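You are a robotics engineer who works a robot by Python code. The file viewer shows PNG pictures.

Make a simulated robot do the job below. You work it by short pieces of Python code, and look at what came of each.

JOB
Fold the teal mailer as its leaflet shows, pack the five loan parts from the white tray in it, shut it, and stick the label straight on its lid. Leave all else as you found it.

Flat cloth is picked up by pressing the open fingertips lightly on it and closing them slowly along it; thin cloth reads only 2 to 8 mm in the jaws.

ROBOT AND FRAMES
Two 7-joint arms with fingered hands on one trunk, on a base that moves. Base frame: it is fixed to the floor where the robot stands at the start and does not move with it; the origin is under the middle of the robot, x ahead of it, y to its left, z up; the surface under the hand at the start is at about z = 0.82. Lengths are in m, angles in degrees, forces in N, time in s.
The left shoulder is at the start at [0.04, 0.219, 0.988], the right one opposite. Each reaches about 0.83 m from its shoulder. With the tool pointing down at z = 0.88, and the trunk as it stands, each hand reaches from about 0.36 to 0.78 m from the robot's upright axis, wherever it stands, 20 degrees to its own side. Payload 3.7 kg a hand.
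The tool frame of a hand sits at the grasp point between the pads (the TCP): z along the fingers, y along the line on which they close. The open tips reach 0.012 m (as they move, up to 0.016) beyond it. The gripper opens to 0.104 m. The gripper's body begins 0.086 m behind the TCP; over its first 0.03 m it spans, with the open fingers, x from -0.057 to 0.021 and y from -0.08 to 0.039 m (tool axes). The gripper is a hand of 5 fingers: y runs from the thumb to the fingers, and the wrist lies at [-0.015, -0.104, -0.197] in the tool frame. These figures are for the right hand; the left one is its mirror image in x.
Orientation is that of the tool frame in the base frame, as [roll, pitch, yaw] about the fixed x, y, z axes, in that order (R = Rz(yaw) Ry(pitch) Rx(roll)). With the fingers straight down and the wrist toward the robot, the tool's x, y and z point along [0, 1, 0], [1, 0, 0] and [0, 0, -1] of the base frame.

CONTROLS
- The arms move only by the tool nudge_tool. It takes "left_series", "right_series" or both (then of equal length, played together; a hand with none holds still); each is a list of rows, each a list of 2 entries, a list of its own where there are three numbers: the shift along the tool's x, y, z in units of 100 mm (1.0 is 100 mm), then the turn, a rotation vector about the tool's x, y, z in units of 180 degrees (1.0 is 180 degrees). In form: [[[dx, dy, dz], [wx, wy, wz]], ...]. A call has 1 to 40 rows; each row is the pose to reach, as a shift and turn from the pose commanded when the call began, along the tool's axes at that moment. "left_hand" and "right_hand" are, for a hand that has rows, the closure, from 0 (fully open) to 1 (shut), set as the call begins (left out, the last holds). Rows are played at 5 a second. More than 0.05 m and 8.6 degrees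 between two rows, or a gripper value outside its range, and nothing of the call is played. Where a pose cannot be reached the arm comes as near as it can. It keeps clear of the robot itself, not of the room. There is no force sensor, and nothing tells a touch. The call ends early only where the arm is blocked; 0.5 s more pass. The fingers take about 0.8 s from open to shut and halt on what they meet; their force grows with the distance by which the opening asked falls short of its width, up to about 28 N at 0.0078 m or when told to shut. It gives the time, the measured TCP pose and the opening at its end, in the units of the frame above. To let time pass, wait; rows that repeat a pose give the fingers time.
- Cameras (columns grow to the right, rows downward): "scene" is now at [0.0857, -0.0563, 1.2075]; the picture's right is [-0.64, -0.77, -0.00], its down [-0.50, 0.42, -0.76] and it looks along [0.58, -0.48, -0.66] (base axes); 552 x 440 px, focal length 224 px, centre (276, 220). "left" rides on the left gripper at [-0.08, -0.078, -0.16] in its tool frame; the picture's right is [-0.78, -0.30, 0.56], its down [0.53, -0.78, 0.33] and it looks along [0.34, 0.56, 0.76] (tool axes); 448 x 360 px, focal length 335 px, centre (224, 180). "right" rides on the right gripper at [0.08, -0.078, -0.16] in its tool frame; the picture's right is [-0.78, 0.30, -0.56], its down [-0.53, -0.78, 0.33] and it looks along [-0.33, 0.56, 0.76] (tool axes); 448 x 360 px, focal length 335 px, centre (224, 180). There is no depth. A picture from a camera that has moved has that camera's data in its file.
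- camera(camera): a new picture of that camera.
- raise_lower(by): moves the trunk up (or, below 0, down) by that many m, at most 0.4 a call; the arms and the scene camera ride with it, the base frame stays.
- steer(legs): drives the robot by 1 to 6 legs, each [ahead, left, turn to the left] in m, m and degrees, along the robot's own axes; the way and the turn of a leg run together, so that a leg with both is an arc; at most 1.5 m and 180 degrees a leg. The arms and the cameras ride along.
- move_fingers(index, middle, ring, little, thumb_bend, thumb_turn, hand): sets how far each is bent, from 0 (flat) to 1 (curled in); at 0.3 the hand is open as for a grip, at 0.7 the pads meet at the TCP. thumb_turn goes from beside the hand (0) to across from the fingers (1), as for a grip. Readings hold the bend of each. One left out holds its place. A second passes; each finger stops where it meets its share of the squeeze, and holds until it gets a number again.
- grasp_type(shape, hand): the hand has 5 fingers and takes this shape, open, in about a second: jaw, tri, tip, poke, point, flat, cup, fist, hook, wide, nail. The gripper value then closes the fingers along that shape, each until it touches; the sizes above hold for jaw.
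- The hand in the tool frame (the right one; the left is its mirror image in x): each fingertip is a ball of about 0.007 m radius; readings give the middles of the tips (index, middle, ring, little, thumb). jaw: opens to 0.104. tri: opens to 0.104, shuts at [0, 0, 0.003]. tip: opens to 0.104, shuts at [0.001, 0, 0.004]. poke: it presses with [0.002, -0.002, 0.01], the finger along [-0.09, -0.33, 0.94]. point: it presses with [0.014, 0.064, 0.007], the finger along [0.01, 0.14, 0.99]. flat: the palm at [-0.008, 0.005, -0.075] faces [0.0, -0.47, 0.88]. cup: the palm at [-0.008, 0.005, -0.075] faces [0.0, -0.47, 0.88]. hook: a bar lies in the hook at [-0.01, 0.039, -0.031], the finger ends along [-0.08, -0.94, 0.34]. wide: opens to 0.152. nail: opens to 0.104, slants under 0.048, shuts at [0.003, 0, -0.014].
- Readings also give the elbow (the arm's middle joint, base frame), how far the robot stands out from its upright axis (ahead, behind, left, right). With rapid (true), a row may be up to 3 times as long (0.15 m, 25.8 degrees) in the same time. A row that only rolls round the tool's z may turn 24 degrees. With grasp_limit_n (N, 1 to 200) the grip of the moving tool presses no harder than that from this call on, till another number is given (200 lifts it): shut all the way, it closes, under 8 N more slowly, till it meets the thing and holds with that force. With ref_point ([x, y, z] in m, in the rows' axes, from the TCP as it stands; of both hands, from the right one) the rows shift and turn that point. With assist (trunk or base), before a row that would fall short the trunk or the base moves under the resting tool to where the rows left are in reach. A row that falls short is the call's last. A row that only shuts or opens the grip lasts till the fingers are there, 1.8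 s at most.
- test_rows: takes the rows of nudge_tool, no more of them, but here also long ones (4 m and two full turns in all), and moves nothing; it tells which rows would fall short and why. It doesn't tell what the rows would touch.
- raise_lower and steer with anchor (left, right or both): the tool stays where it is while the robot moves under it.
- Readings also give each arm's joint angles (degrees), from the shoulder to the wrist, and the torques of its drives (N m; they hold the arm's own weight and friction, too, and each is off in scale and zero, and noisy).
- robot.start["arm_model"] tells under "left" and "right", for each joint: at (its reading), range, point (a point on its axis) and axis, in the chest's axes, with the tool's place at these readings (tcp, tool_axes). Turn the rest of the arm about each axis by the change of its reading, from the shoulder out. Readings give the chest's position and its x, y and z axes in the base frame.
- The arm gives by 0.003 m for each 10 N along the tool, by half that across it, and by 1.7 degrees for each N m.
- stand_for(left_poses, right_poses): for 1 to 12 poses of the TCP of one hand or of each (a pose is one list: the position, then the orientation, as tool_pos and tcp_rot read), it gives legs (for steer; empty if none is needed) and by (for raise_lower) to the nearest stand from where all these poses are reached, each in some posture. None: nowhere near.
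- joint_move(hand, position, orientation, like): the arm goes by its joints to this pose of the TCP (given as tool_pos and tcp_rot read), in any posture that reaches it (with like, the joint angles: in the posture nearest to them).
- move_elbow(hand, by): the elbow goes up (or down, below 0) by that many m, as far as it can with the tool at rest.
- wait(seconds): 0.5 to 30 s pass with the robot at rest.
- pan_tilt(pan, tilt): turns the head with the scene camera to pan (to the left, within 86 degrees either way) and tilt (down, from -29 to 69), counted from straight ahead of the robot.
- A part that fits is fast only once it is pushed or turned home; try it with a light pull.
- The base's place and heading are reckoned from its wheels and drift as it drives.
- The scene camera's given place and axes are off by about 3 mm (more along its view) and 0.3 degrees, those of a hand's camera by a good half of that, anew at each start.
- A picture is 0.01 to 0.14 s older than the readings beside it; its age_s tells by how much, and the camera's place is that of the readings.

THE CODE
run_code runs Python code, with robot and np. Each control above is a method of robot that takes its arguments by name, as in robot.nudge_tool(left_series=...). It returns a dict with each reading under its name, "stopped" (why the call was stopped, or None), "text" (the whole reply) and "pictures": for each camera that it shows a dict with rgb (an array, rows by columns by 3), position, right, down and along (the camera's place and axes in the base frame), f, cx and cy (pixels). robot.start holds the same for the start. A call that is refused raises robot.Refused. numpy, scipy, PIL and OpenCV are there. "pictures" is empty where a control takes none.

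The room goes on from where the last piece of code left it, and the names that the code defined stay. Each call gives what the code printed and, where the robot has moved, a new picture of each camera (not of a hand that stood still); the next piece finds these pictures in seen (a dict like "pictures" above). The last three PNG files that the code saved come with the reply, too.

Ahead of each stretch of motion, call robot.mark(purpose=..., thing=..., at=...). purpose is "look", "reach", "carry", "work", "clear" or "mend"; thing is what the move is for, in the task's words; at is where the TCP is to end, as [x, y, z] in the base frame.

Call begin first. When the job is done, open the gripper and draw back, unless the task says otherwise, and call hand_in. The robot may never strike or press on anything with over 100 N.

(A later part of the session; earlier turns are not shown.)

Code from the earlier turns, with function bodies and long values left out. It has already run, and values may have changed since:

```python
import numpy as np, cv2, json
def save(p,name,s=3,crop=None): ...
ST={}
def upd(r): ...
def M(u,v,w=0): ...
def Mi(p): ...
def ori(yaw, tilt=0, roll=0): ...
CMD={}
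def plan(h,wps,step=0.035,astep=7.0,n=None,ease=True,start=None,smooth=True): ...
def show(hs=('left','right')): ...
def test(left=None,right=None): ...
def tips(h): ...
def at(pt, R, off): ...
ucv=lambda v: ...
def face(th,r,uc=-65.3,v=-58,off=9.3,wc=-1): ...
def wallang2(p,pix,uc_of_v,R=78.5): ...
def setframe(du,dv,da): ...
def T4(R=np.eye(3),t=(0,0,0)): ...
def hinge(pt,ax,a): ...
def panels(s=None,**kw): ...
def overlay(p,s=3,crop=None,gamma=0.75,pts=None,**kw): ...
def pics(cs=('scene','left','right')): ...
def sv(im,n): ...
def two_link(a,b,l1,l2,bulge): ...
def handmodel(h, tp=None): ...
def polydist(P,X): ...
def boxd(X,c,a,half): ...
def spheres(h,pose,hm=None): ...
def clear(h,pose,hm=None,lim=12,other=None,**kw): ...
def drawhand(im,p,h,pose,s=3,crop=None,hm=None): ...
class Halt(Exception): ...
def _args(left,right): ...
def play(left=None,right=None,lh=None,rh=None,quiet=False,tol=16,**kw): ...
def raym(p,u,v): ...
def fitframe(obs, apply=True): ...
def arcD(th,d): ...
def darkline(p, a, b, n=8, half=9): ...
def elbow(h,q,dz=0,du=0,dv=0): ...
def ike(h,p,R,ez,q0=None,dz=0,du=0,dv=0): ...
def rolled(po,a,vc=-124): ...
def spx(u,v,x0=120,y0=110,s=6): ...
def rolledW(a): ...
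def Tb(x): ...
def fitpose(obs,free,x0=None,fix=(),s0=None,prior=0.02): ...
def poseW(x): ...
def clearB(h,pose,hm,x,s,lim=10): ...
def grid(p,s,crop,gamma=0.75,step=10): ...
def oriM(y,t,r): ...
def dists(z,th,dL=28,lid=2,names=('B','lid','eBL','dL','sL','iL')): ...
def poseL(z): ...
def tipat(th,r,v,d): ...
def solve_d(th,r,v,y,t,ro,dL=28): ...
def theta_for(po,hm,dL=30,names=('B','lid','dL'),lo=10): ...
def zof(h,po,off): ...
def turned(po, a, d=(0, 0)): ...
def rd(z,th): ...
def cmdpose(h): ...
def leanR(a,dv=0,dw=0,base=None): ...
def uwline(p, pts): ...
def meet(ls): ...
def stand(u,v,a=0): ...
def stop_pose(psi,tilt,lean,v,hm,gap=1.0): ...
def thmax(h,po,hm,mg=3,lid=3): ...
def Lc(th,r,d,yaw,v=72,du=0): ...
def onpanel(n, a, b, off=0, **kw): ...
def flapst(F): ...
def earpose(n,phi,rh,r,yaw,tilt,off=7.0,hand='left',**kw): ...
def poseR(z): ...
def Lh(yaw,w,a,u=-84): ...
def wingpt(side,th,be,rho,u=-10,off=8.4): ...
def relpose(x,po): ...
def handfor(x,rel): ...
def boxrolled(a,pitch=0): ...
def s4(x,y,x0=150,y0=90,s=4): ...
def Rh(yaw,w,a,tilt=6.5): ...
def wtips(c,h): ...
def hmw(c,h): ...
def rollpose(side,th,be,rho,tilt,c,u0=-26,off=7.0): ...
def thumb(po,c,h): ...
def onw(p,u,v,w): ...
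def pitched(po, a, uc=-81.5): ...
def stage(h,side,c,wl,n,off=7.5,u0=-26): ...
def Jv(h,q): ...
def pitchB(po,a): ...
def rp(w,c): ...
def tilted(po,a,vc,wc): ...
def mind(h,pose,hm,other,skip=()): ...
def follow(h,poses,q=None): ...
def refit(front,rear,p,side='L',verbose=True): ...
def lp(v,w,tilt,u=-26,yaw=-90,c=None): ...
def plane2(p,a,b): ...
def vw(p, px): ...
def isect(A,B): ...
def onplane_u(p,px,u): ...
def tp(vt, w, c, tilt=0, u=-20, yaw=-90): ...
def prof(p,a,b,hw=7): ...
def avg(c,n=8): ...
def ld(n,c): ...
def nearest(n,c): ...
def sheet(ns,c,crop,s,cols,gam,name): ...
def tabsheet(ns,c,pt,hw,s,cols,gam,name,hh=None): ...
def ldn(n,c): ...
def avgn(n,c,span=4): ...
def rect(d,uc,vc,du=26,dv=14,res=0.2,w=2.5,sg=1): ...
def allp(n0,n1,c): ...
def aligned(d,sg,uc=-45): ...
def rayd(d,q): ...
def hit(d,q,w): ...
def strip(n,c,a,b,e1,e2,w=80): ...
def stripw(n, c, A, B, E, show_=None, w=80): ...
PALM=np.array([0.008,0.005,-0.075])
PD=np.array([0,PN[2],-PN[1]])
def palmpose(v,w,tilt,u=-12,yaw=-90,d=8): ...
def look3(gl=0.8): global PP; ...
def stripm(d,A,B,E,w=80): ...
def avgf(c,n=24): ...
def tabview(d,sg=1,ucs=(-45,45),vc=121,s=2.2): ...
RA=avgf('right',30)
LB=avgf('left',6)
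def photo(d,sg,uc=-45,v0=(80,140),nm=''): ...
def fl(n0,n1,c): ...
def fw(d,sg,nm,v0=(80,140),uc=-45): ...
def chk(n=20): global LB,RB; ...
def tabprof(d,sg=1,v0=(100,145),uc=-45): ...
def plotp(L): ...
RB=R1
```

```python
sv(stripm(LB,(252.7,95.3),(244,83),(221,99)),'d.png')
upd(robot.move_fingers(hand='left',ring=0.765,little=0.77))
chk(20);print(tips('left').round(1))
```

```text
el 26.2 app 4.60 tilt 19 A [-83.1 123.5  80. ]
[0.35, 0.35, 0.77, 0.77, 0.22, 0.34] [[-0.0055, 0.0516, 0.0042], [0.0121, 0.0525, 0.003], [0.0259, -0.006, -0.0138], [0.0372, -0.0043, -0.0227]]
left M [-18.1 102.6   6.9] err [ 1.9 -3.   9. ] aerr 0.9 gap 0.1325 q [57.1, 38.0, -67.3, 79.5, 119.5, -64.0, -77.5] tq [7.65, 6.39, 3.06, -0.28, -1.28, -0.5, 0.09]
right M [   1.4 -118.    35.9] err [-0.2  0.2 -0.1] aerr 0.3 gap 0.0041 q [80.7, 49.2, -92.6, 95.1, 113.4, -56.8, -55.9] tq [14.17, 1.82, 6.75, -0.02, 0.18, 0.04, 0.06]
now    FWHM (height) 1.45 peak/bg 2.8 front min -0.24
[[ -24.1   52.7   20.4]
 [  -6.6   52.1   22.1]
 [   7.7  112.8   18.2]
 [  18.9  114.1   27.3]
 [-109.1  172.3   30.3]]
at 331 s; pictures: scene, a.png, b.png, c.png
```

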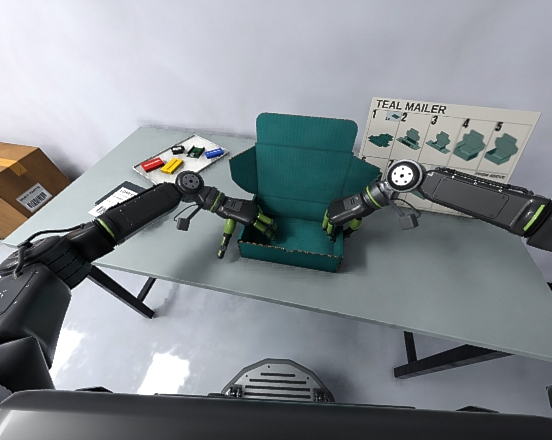

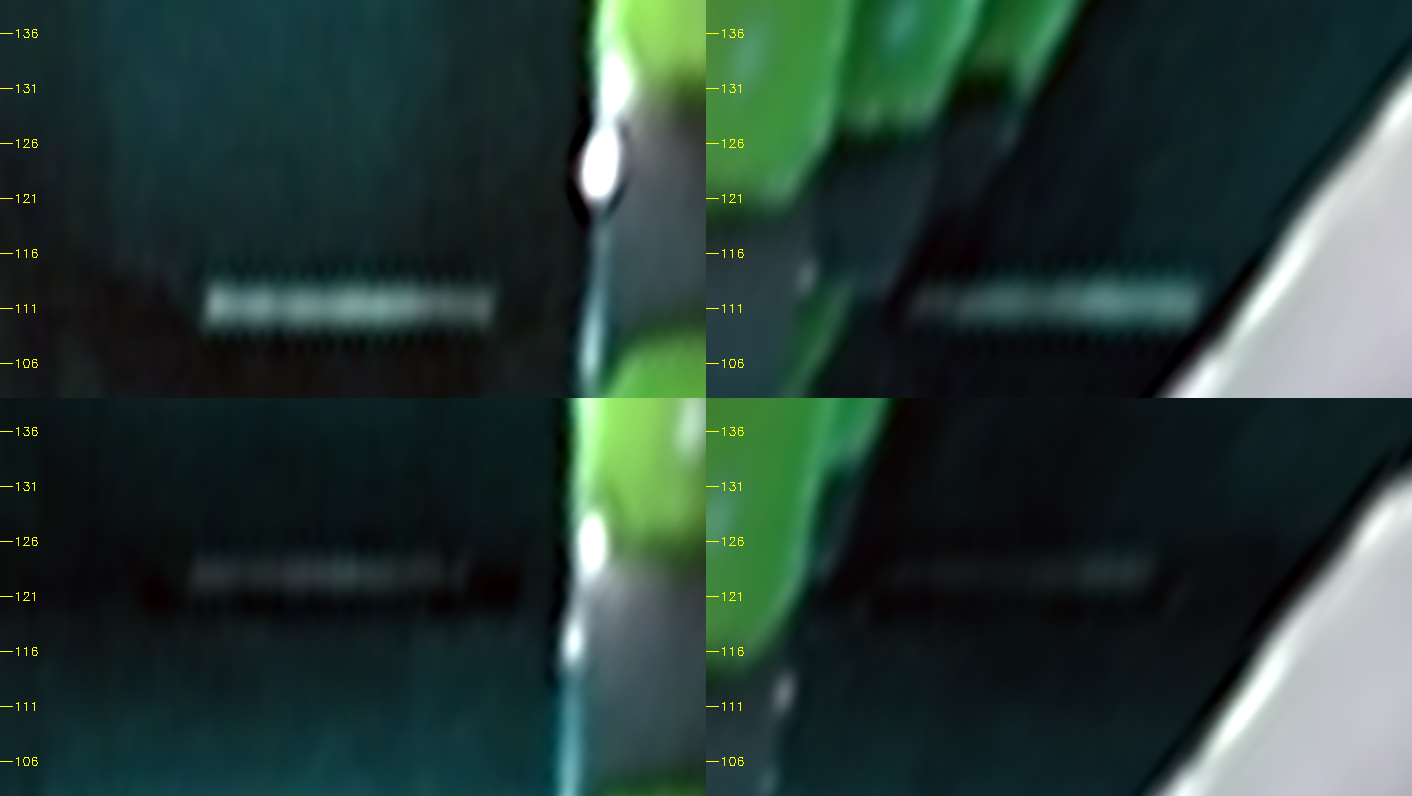

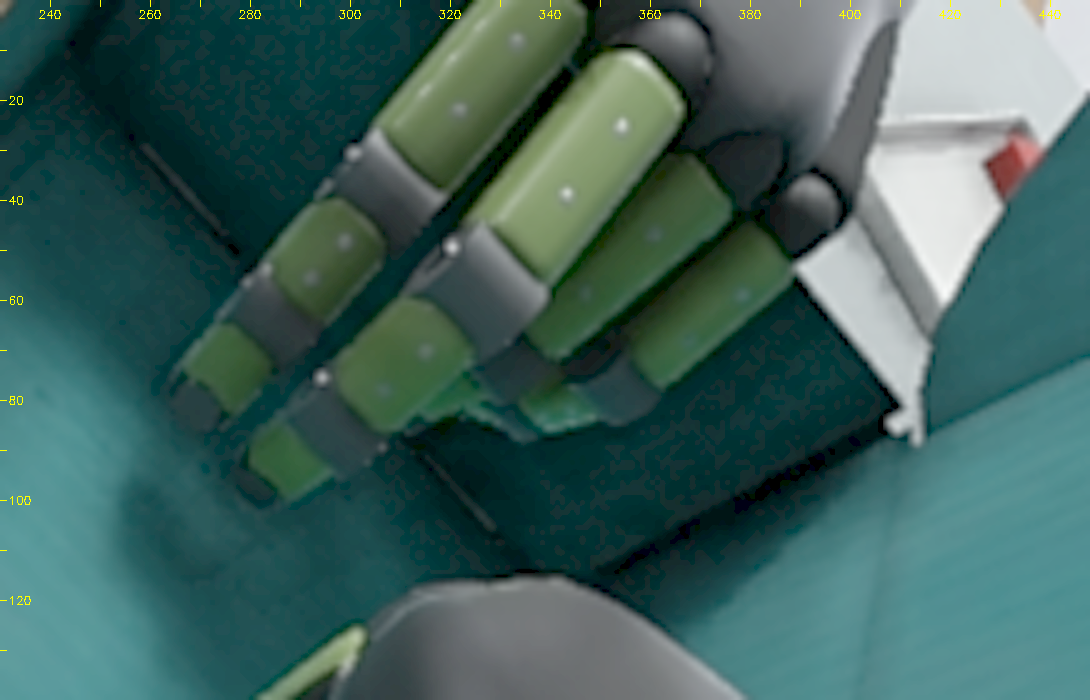

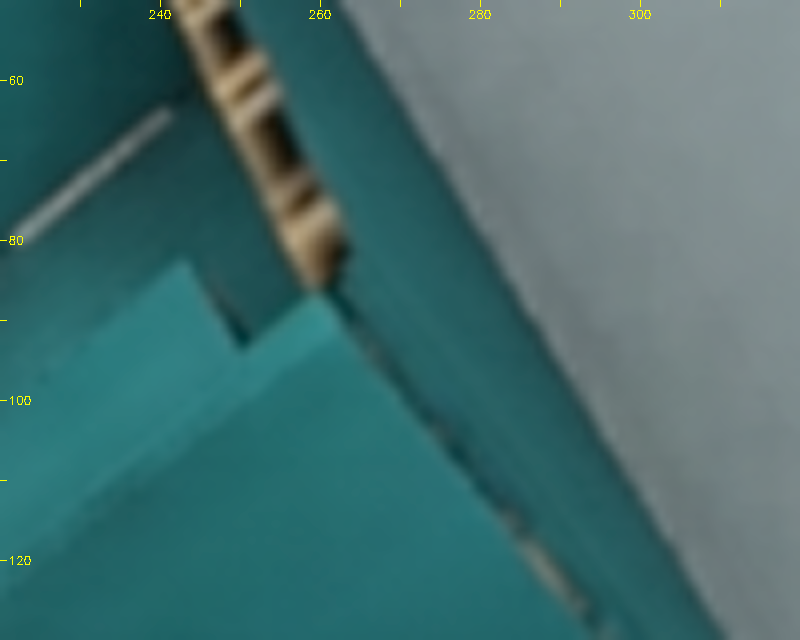

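```python
sv(stripm(LB,(250.7,94),(243,82.5),(221,98.5)),'d.png')
r=play(left=plan('left',[palmpose(118.6,59,20)],step=0.004),tol=25,quiet=True)
RP=RB;chk(20);print(tips('left').round(1))
sv(plotp([('before',RP),('now',RB),('RA',RA)]),'b.png')
```

```text
el 25.4 app 8.70 tilt 65 A [-83.1 124.8  80. ]
[0.35, 0.35, 0.76, 0.77, 0.22, 0.34] [[-0.0055, 0.0516, 0.0042], [0.0121, 0.0525, 0.003], [0.0261, -0.0054, -0.011], [0.0373, -0.0042, -0.0219]]
left M [-16.6 104.3   3.4] err [ 3.4 -1.3 15.5] aerr 1.8 gap 0.1325 q [56.8, 37.8, -67.1, 79.2, 118.9, -63.5, -78.2] tq [2.71, 7.79, -1.04, -2.04, -2.78, -0.59, 0.12]
right M [   1.7 -118.5   37. ] err [ 0.  -0.3  1. ] aerr 0.3 gap 0.0041 q [80.7, 49.1, -92.6, 94.9, 113.5, -56.8, -56.0] tq [13.69, 1.61, 6.45, 0.09, 0.23, -0.25, 0.09]
now    FWHM (height) 3.56 peak/bg 2.0 front min 0.60
[[ -22.7   54.3   16.7]
 [  -5.1   53.8   18.6]
 [   9.3  113.    12.8]
 [  20.1  115.5   23.8]
 [-109.9  172.5   26.4]]
at 332 s; pictures: scene, a.png, c.png, b.png
```

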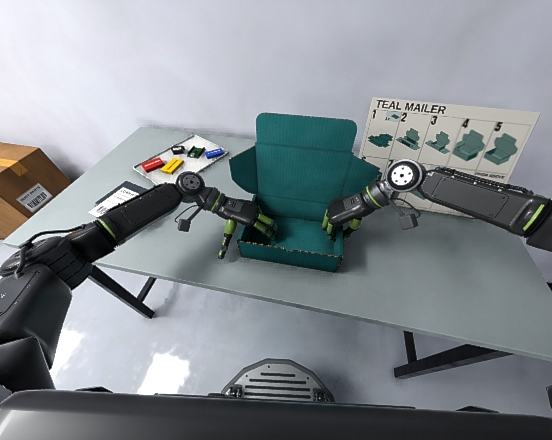

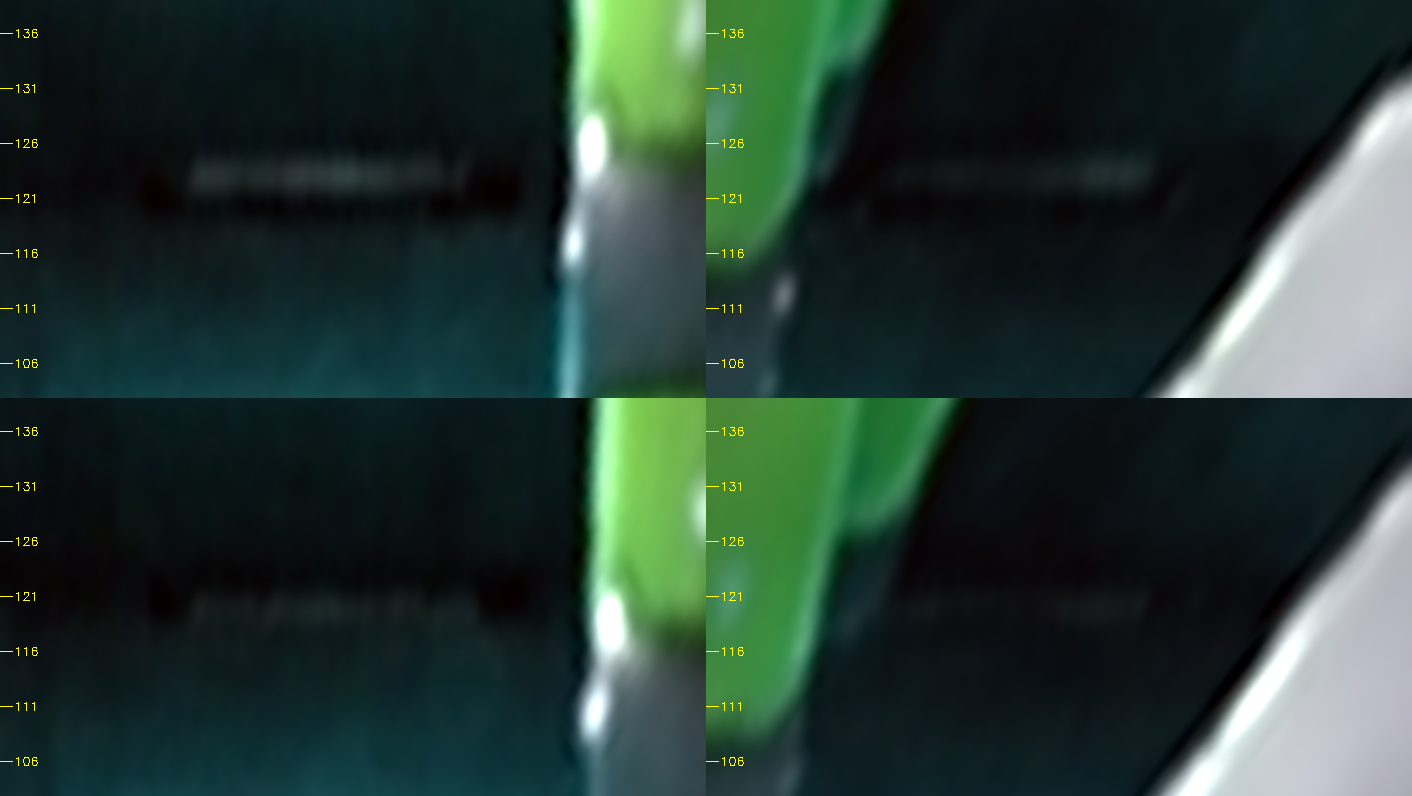

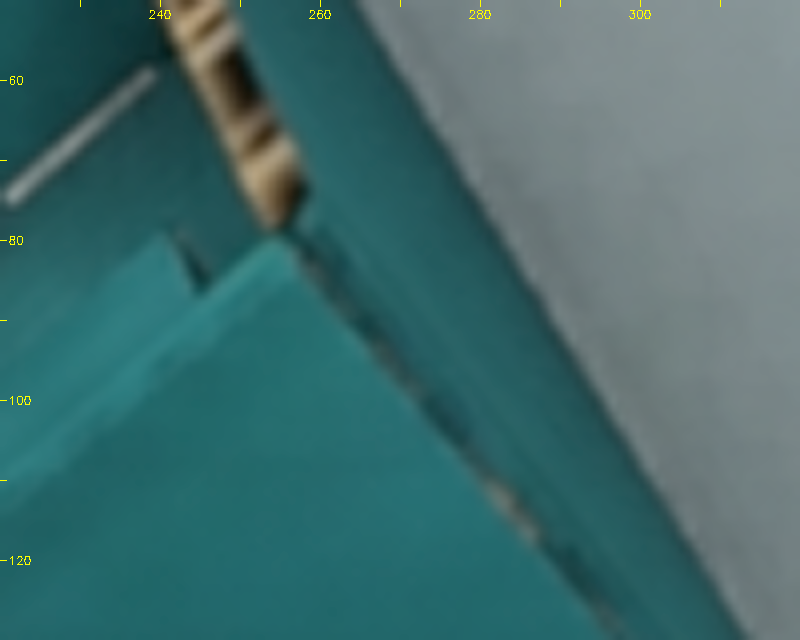

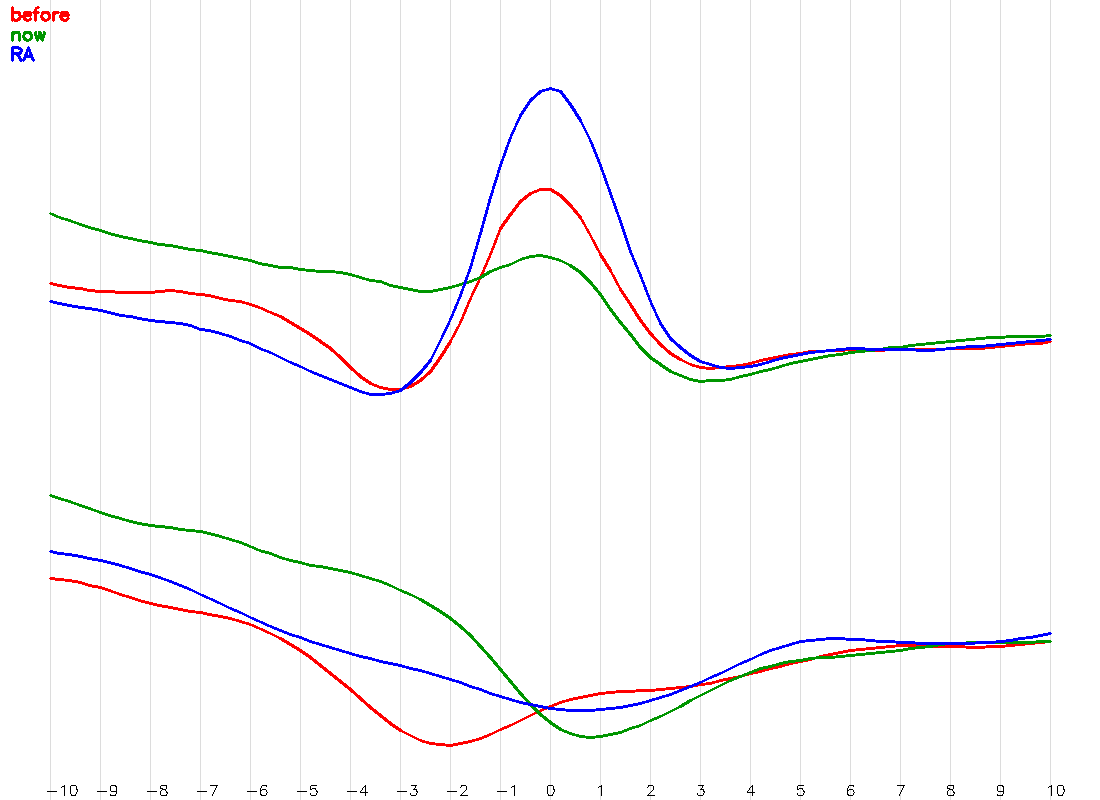

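```python
r=play(left=[palmpose(118.6,56,20),palmpose(118.6,53,20)]+[palmpose(118.6,53,20)]*3,tol=28,quiet=True);show(['left'])
L1=avgf('left',4)
r=play(left=plan('left',[palmpose(116,80,20),palmpose(113,90,20)],step=0.006),tol=25,quiet=True)
chk(20);print(tips('left').round(1))
sv(np.hstack([grid({'rgb':x['rgb'].astype(np.uint8)},8,(220,50,320,130),0.8) for x in(L1,LB)]),'c.png')
```

```text
left M [-16.  101.8   2. ] err [ 4.  -3.8 20.1] aerr 2.2 gap 0.1325 q [56.5, 37.6, -67.0, 79.1, 118.7, -63.3, -78.7] tq [-0.72, 7.14, -2.9, -3.66, -3.33, -1.04, 0.11]
[0.35, 0.35, 0.76, 0.77, 0.22, 0.34] [[-0.0055, 0.0516, 0.0042], [0.0121, 0.0525, 0.003], [0.0262, -0.006, -0.0114], [0.0362, -0.003, -0.0221]]
left M [-19.9 101.2  20.1] err [0.1 1.3 1.2] aerr 0.1 gap 0.1325 q [58.9, 38.7, -68.2, 81.3, 120.5, -63.9, -74.8] tq [12.25, 3.16, 7.63, 4.21, 1.01, 0.28, -0.14]
right M [   3.1 -119.2   37. ] err [ 1.4 -1.   1. ] aerr 0.4 gap 0.0038 q [80.9, 49.5, -92.6, 95.4, 113.4, -56.8, -55.7] tq [14.18, 0.74, 7.16, 0.51, 0.39, 0.43, 0.07]
now    FWHM (height) 4.39 peak/bg 1.6 front min 0.99
[[ -25.3   51.3   33.9]
 [  -7.7   50.9   35.3]
 [   6.3  110.8   28.7]
 [  16.3  111.7   39.8]
 [-112.7  169.3   45.5]]
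at 336 s; pictures: scene, left, a.png, b.png, c.png
```

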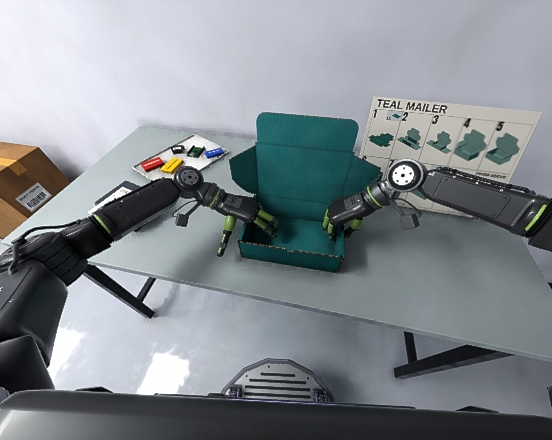

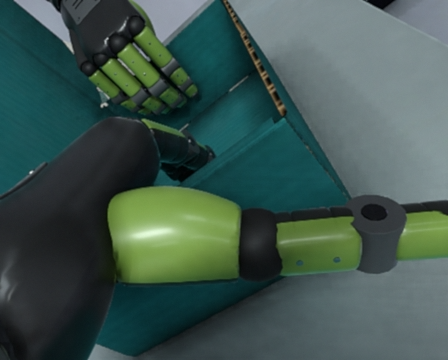

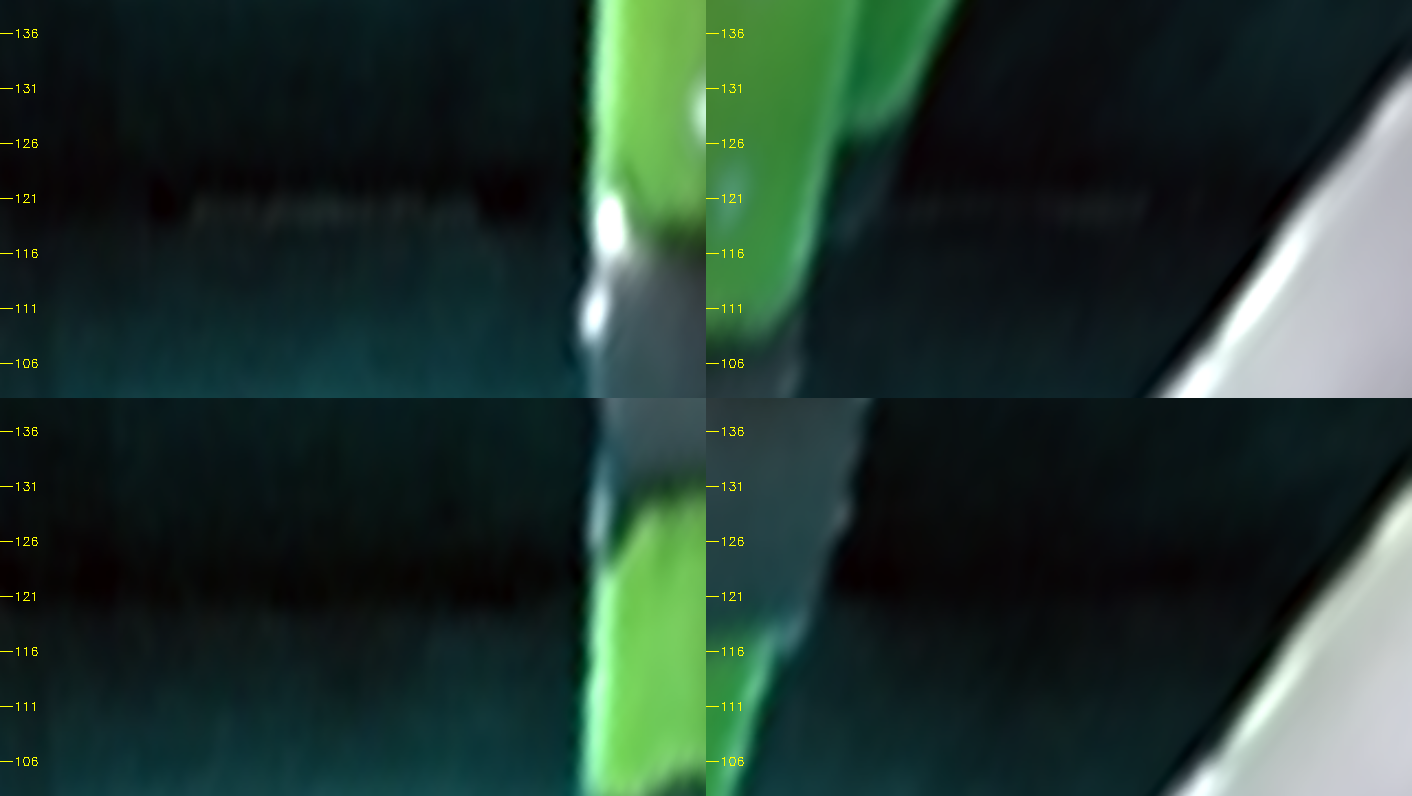

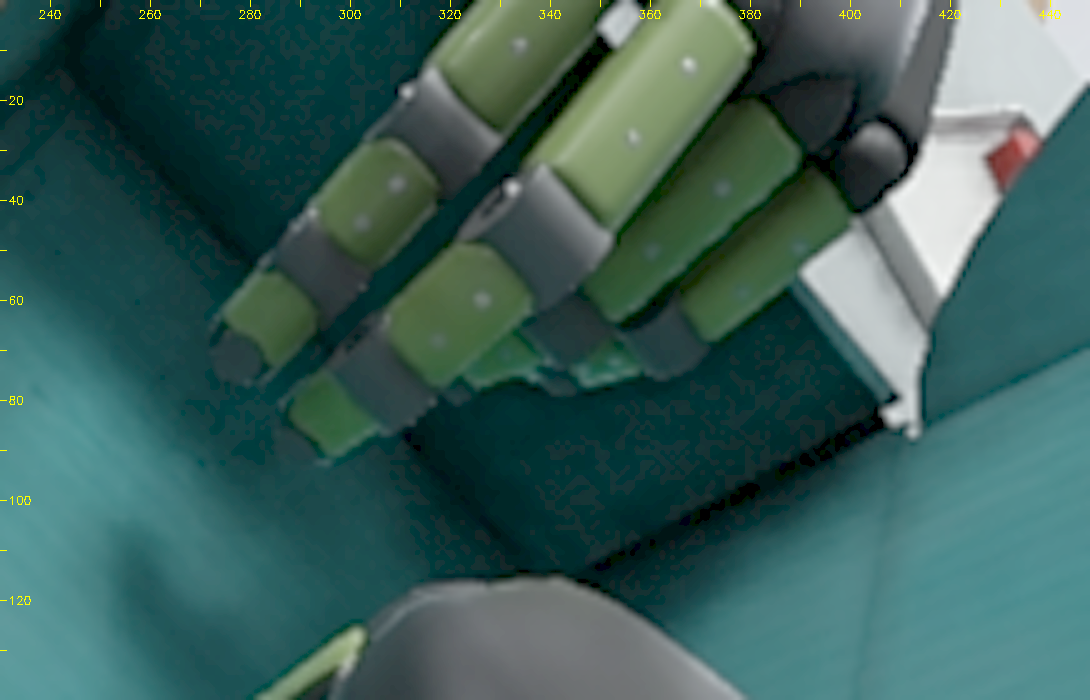

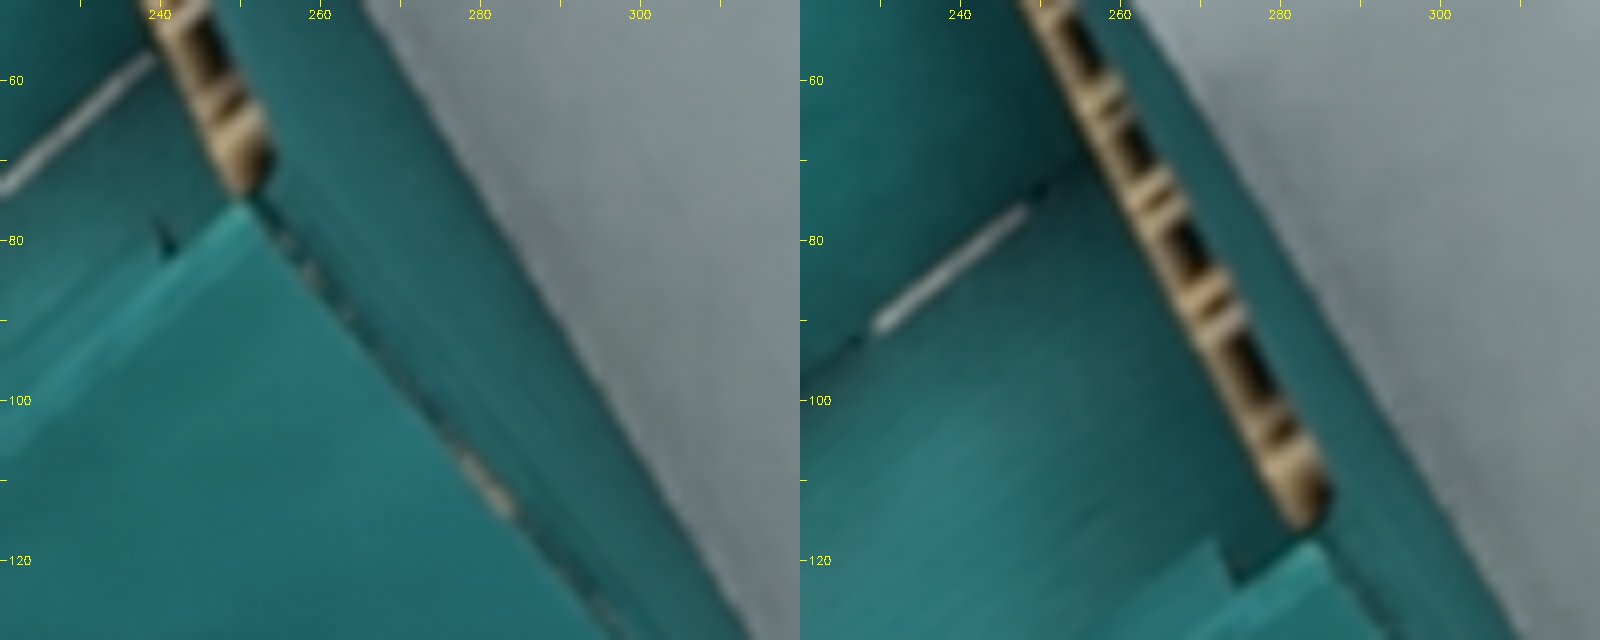

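```python
robot.mark(purpose='clear',thing="the mailer's left wall",at=CMD['left'][0].round(3).tolist())
upd(robot.move_fingers(hand='left',ring=0.35,little=0.35))
chk(8);print(tips('left').round(1));print(tips('right').round(1));print(ST['stands out'])
PALMR=PALM*[-1,1,1]
def palmR(v,w,tilt=20,u=-8,yaw=92,d=8): return at(M(u,v,w),ori(yaw,tilt,0),PALMR+PD*d/1000)
tpR=np.array([[0.0055,0.058,0.003],[-0.0121,0.059,0.004],[-0.028,0.06,0],[-0.043,0.057,-0.019],[0.092,-0.055,-0.046]])
hmR=handmodel('right',tpR)
for w in(96,74): print(w,clear('right',palmR(-120,w),hmR,lim=15))
print(robot.test_rows(**_args(None,plan('right',[palmR(-120,96),palmR(-120,55)])))['text'][:300])
```

```text
[0.35, 0.35, 0.39, 0.51, 0.13, 0.29] [[-0.0055, 0.0516, 0.0042], [0.0119, 0.0517, 0.0035], [0.0273, 0.0469, 0.002], [0.0393, 0.0351, -0.0137]]
left M [-19.9 100.9  20.3] err [0.1 1.  1.4] aerr 0.1 gap 0.1357 q [58.9, 38.7, -68.1, 81.4, 120.5, -63.9, -74.9] tq [12.2, 2.46, 7.4, 3.88, 0.92, 0.27, -0.14]
right M [   3.1 -119.1   37. ] err [ 1.4 -0.9  1. ] aerr 0.4 gap 0.0038 q [80.9, 49.4, -92.6, 95.4, 113.3, -56.8, -55.7] tq [14.07, 0.37, 7.34, 0.45, 0.51, 0.52, 0.04]
now    FWHM (height) 4.12 peak/bg 2.6 front min 0.97
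[[ -25.3   51.    34.1]
 [  -7.9   51.2   34.8]
 [   7.5   56.2   34.5]
 [  19.5   72.7   45.2]
 [-111.8  173.6   46.6]]
[[  -4.3 -112.7   33.7]
 [  12.9 -112.8   33.1]
 [  29.6 -111.9   37.5]
 [  45.5 -108.2   48.8]
 [   5.3 -132.4   34. ]]
[0.559, 0.359, 0.479, 0.515]
96 
74 idx-base 11, mid-base 10, ring-base 14, idx-eFR 12, palm-eFR 6, palm-eBR 7, lit-eBR 8, idx-sR 9, palm-sR 0, mid-sR 13, ring-sR 10, lit-sR 6, idx-iR 4, palm-iR -1, mid-iR 7, ring-iR 5, lit-iR 1, idx-table 13, mid-table 13
every row is in reach
right fingertips at the last pose, as now bent (base frame): [[0.418, -0.564, 0.803], [0.435, -0.567, 0.802], [0.451, -0.57, 0.806], [0.467, -0.574, 0.817], [0.424, -0.585, 0.797]]
at 337 s; pictures: scene, left, a.png, b.png, c.png
```

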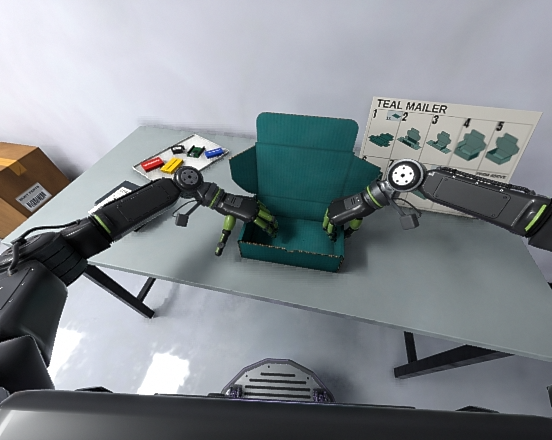

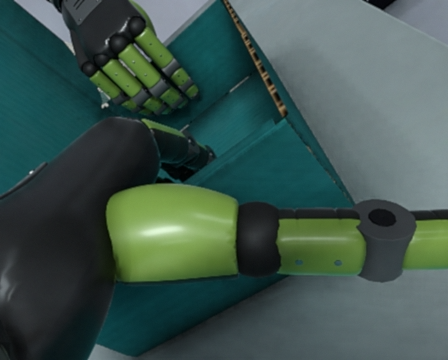

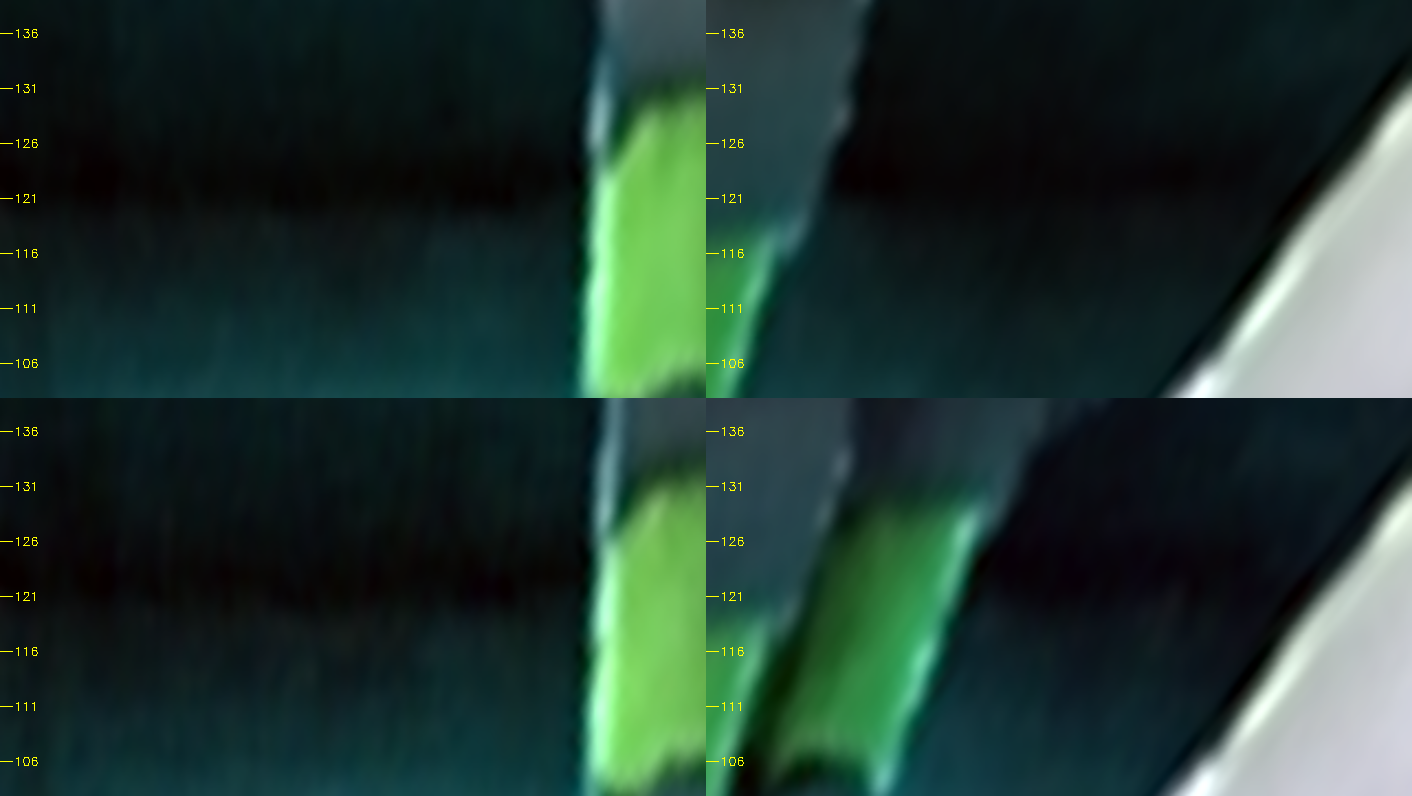

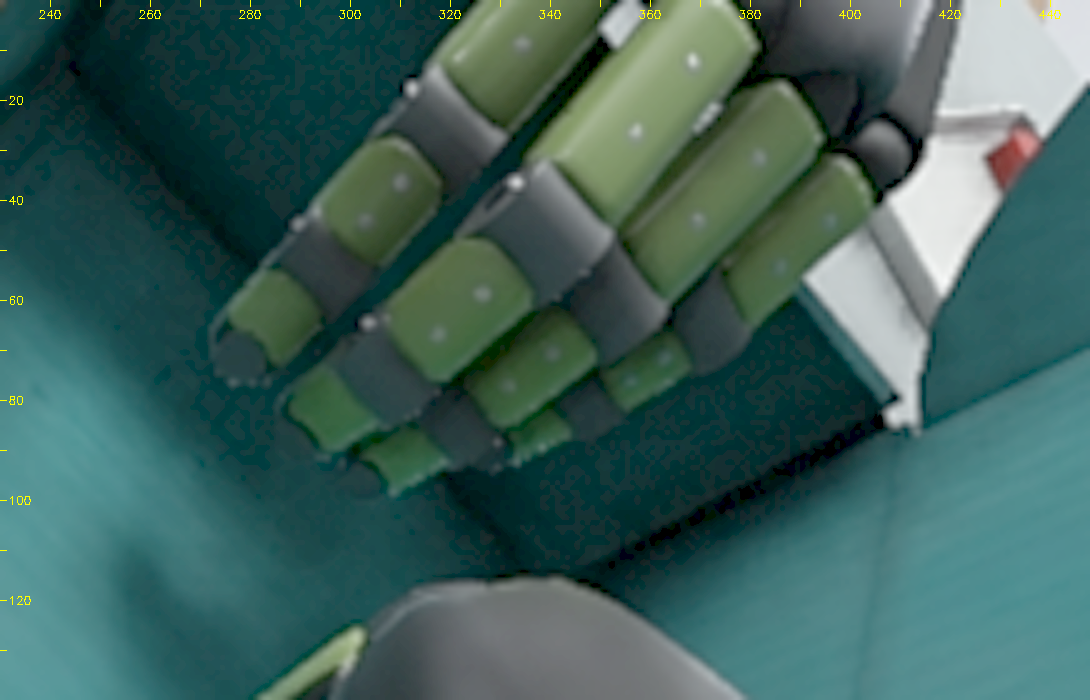

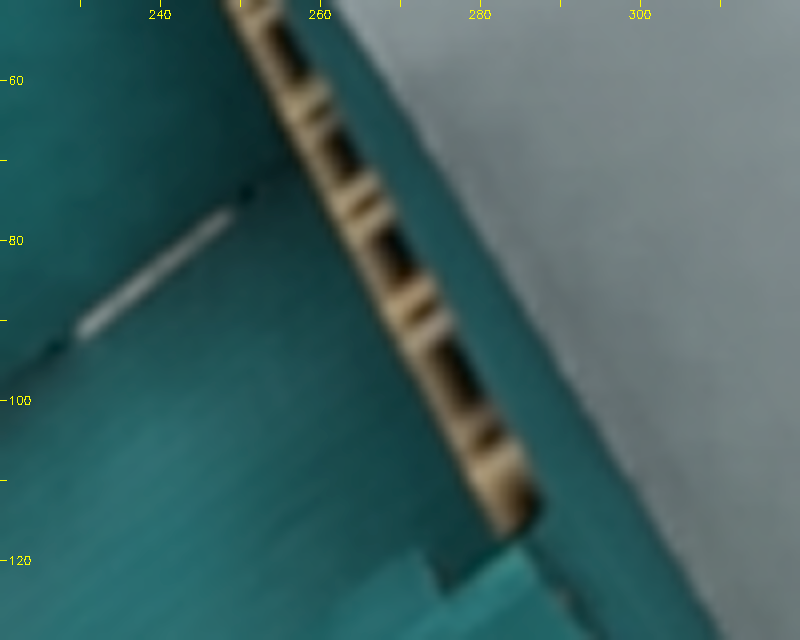

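```python
robot.mark(purpose='work',thing="the mailer's right wall (press its tabs home into the slots)",at=palmR(-117.5,76)[0].round(3).tolist())
upd(robot.move_fingers(hand='right',index=0.27,middle=0.27,ring=0.27,little=0.27,thumb_bend=0.12,thumb_turn=0.3))
print(ST['right_bend'],tips('right').round(1))
r=play(right=plan('right',[palmR(-117.5,94)],step=0.008,astep=3),grasp_limit_n=200)
print(ST['right_bend'],ST['right_fingertips']);print(tips('right').round(1))
t=np.array(ST['right_fingertips']);po=palmR(-117.5,72);print('at press',[Mi(po[0]+po[1]@x).round(1) for x in t])
PP=pics();save(PP['left'],'a.png',2);save(PP['right'],'b.png',2)
```

```text
[0.49, 0.55, 0.56, 0.59, 0.34, 0.92] [[  -7.2  -90.8   29.5]
 [   9.3  -93.9   28. ]
 [  24.   -90.3   32.5]
 [  45.7  -92.1   45.9]
 [   2.  -181.6   36. ]]
right M [ -16.5 -105.9   22.5] err [-0.  -1.1 -0.4] aerr 0.2 gap 0.1428 q [65.7, 57.3, -84.5, 99.1, 128.4, -41.9, -70.5] tq [12.42, 1.87, 7.0, 1.51, 0.55, 0.47, 0.09]
[0.27, 0.27, 0.27, 0.27, 0.01, 0.3] [[0.0062, 0.0638, 0.0011], [-0.0108, 0.0641, 0.003], [-0.0282, 0.0638, -0.0009], [-0.0447, 0.0605, -0.0203], [0.0917, -0.0593, -0.0485]]
[[ -24.6  -45.8   43.2]
 [  -7.6  -44.3   41.5]
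 [   9.8  -45.4   45.1]
 [  26.6  -54.5   62.2]
 [-105.8 -181.1   47.9]]
at press [array([-24.8, -44.7,  21.7]), array([ -7.8, -43.2,  20. ]), array([  9.7, -44.2,  23.6]), array([ 26.5, -53.3,  40.7]), array([-105.6, -180.2,   26.2])]
at 342 s; pictures: scene, right, a.png, b.png
```

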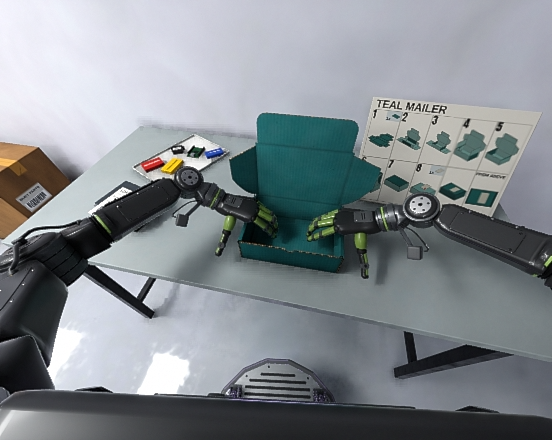

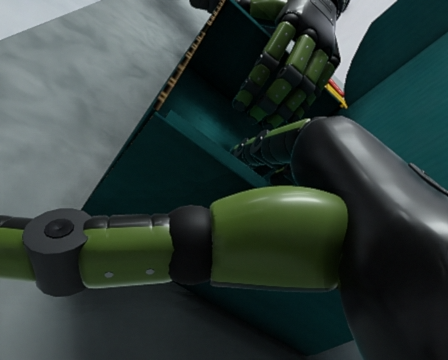

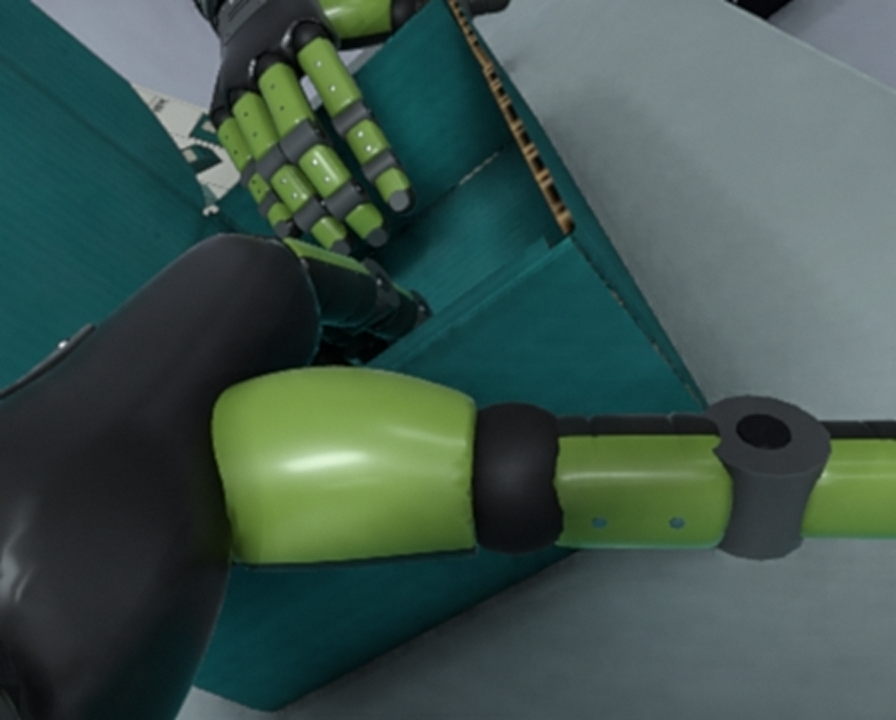

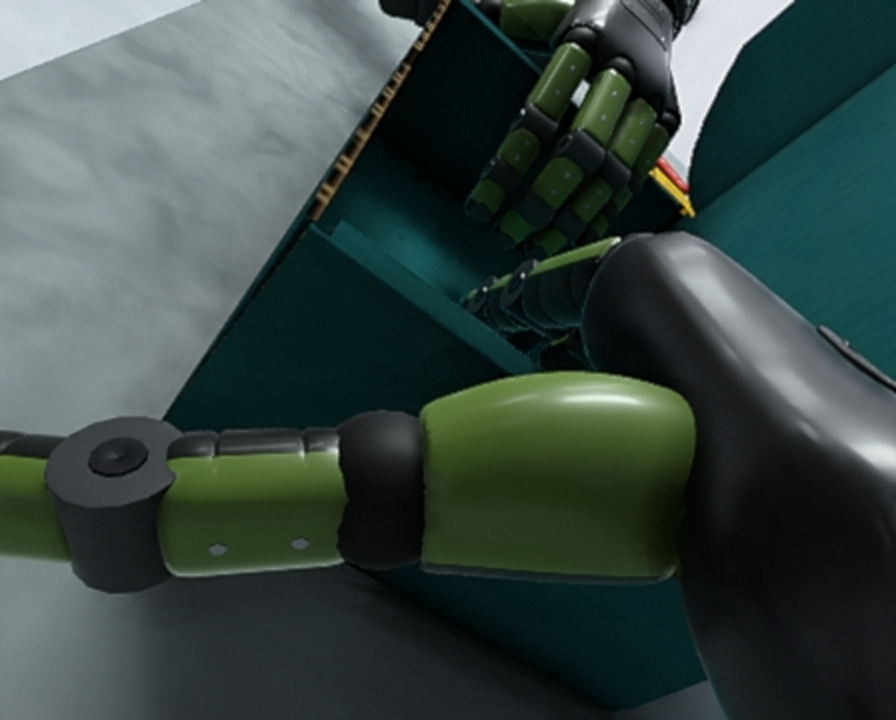

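```python
print(ST['right_elbow'])
L0=avgf('left',4);R0=avgf('right',4)
r=play(right=plan('right',[palmR(-117.5,80),palmR(-118.5,57)],step=0.006),tol=28,quiet=True);show(['right']);print(ST['right_elbow'])
L1=avgf('left',4);R1=avgf('right',4)
sv(np.hstack([grid({'rgb':x['rgb'].astype(np.uint8)},8,(190,50,290,130),0.8) for x in(L0,L1)]),'a.png')
sv(np.hstack([grid({'rgb':x['rgb'].astype(np.uint8)},8,(140,50,240,140),0.5) for x in(R0,R1)]),'b.png')
```

```text
[0.232, -0.9365, 1.0639]
right M [ -13.8 -103.6    0.9] err [ 2.7  2.2 15. ] aerr 1.7 gap 0.1428 q [62.5, 55.9, -83.7, 97.1, 127.3, -40.1, -73.3] tq [0.29, 3.84, -4.08, -3.16, -2.01, -1.04, 0.08]
[0.2345, -0.9338, 1.0517]
at 344 s; pictures: scene, right, a.png, b.png
```

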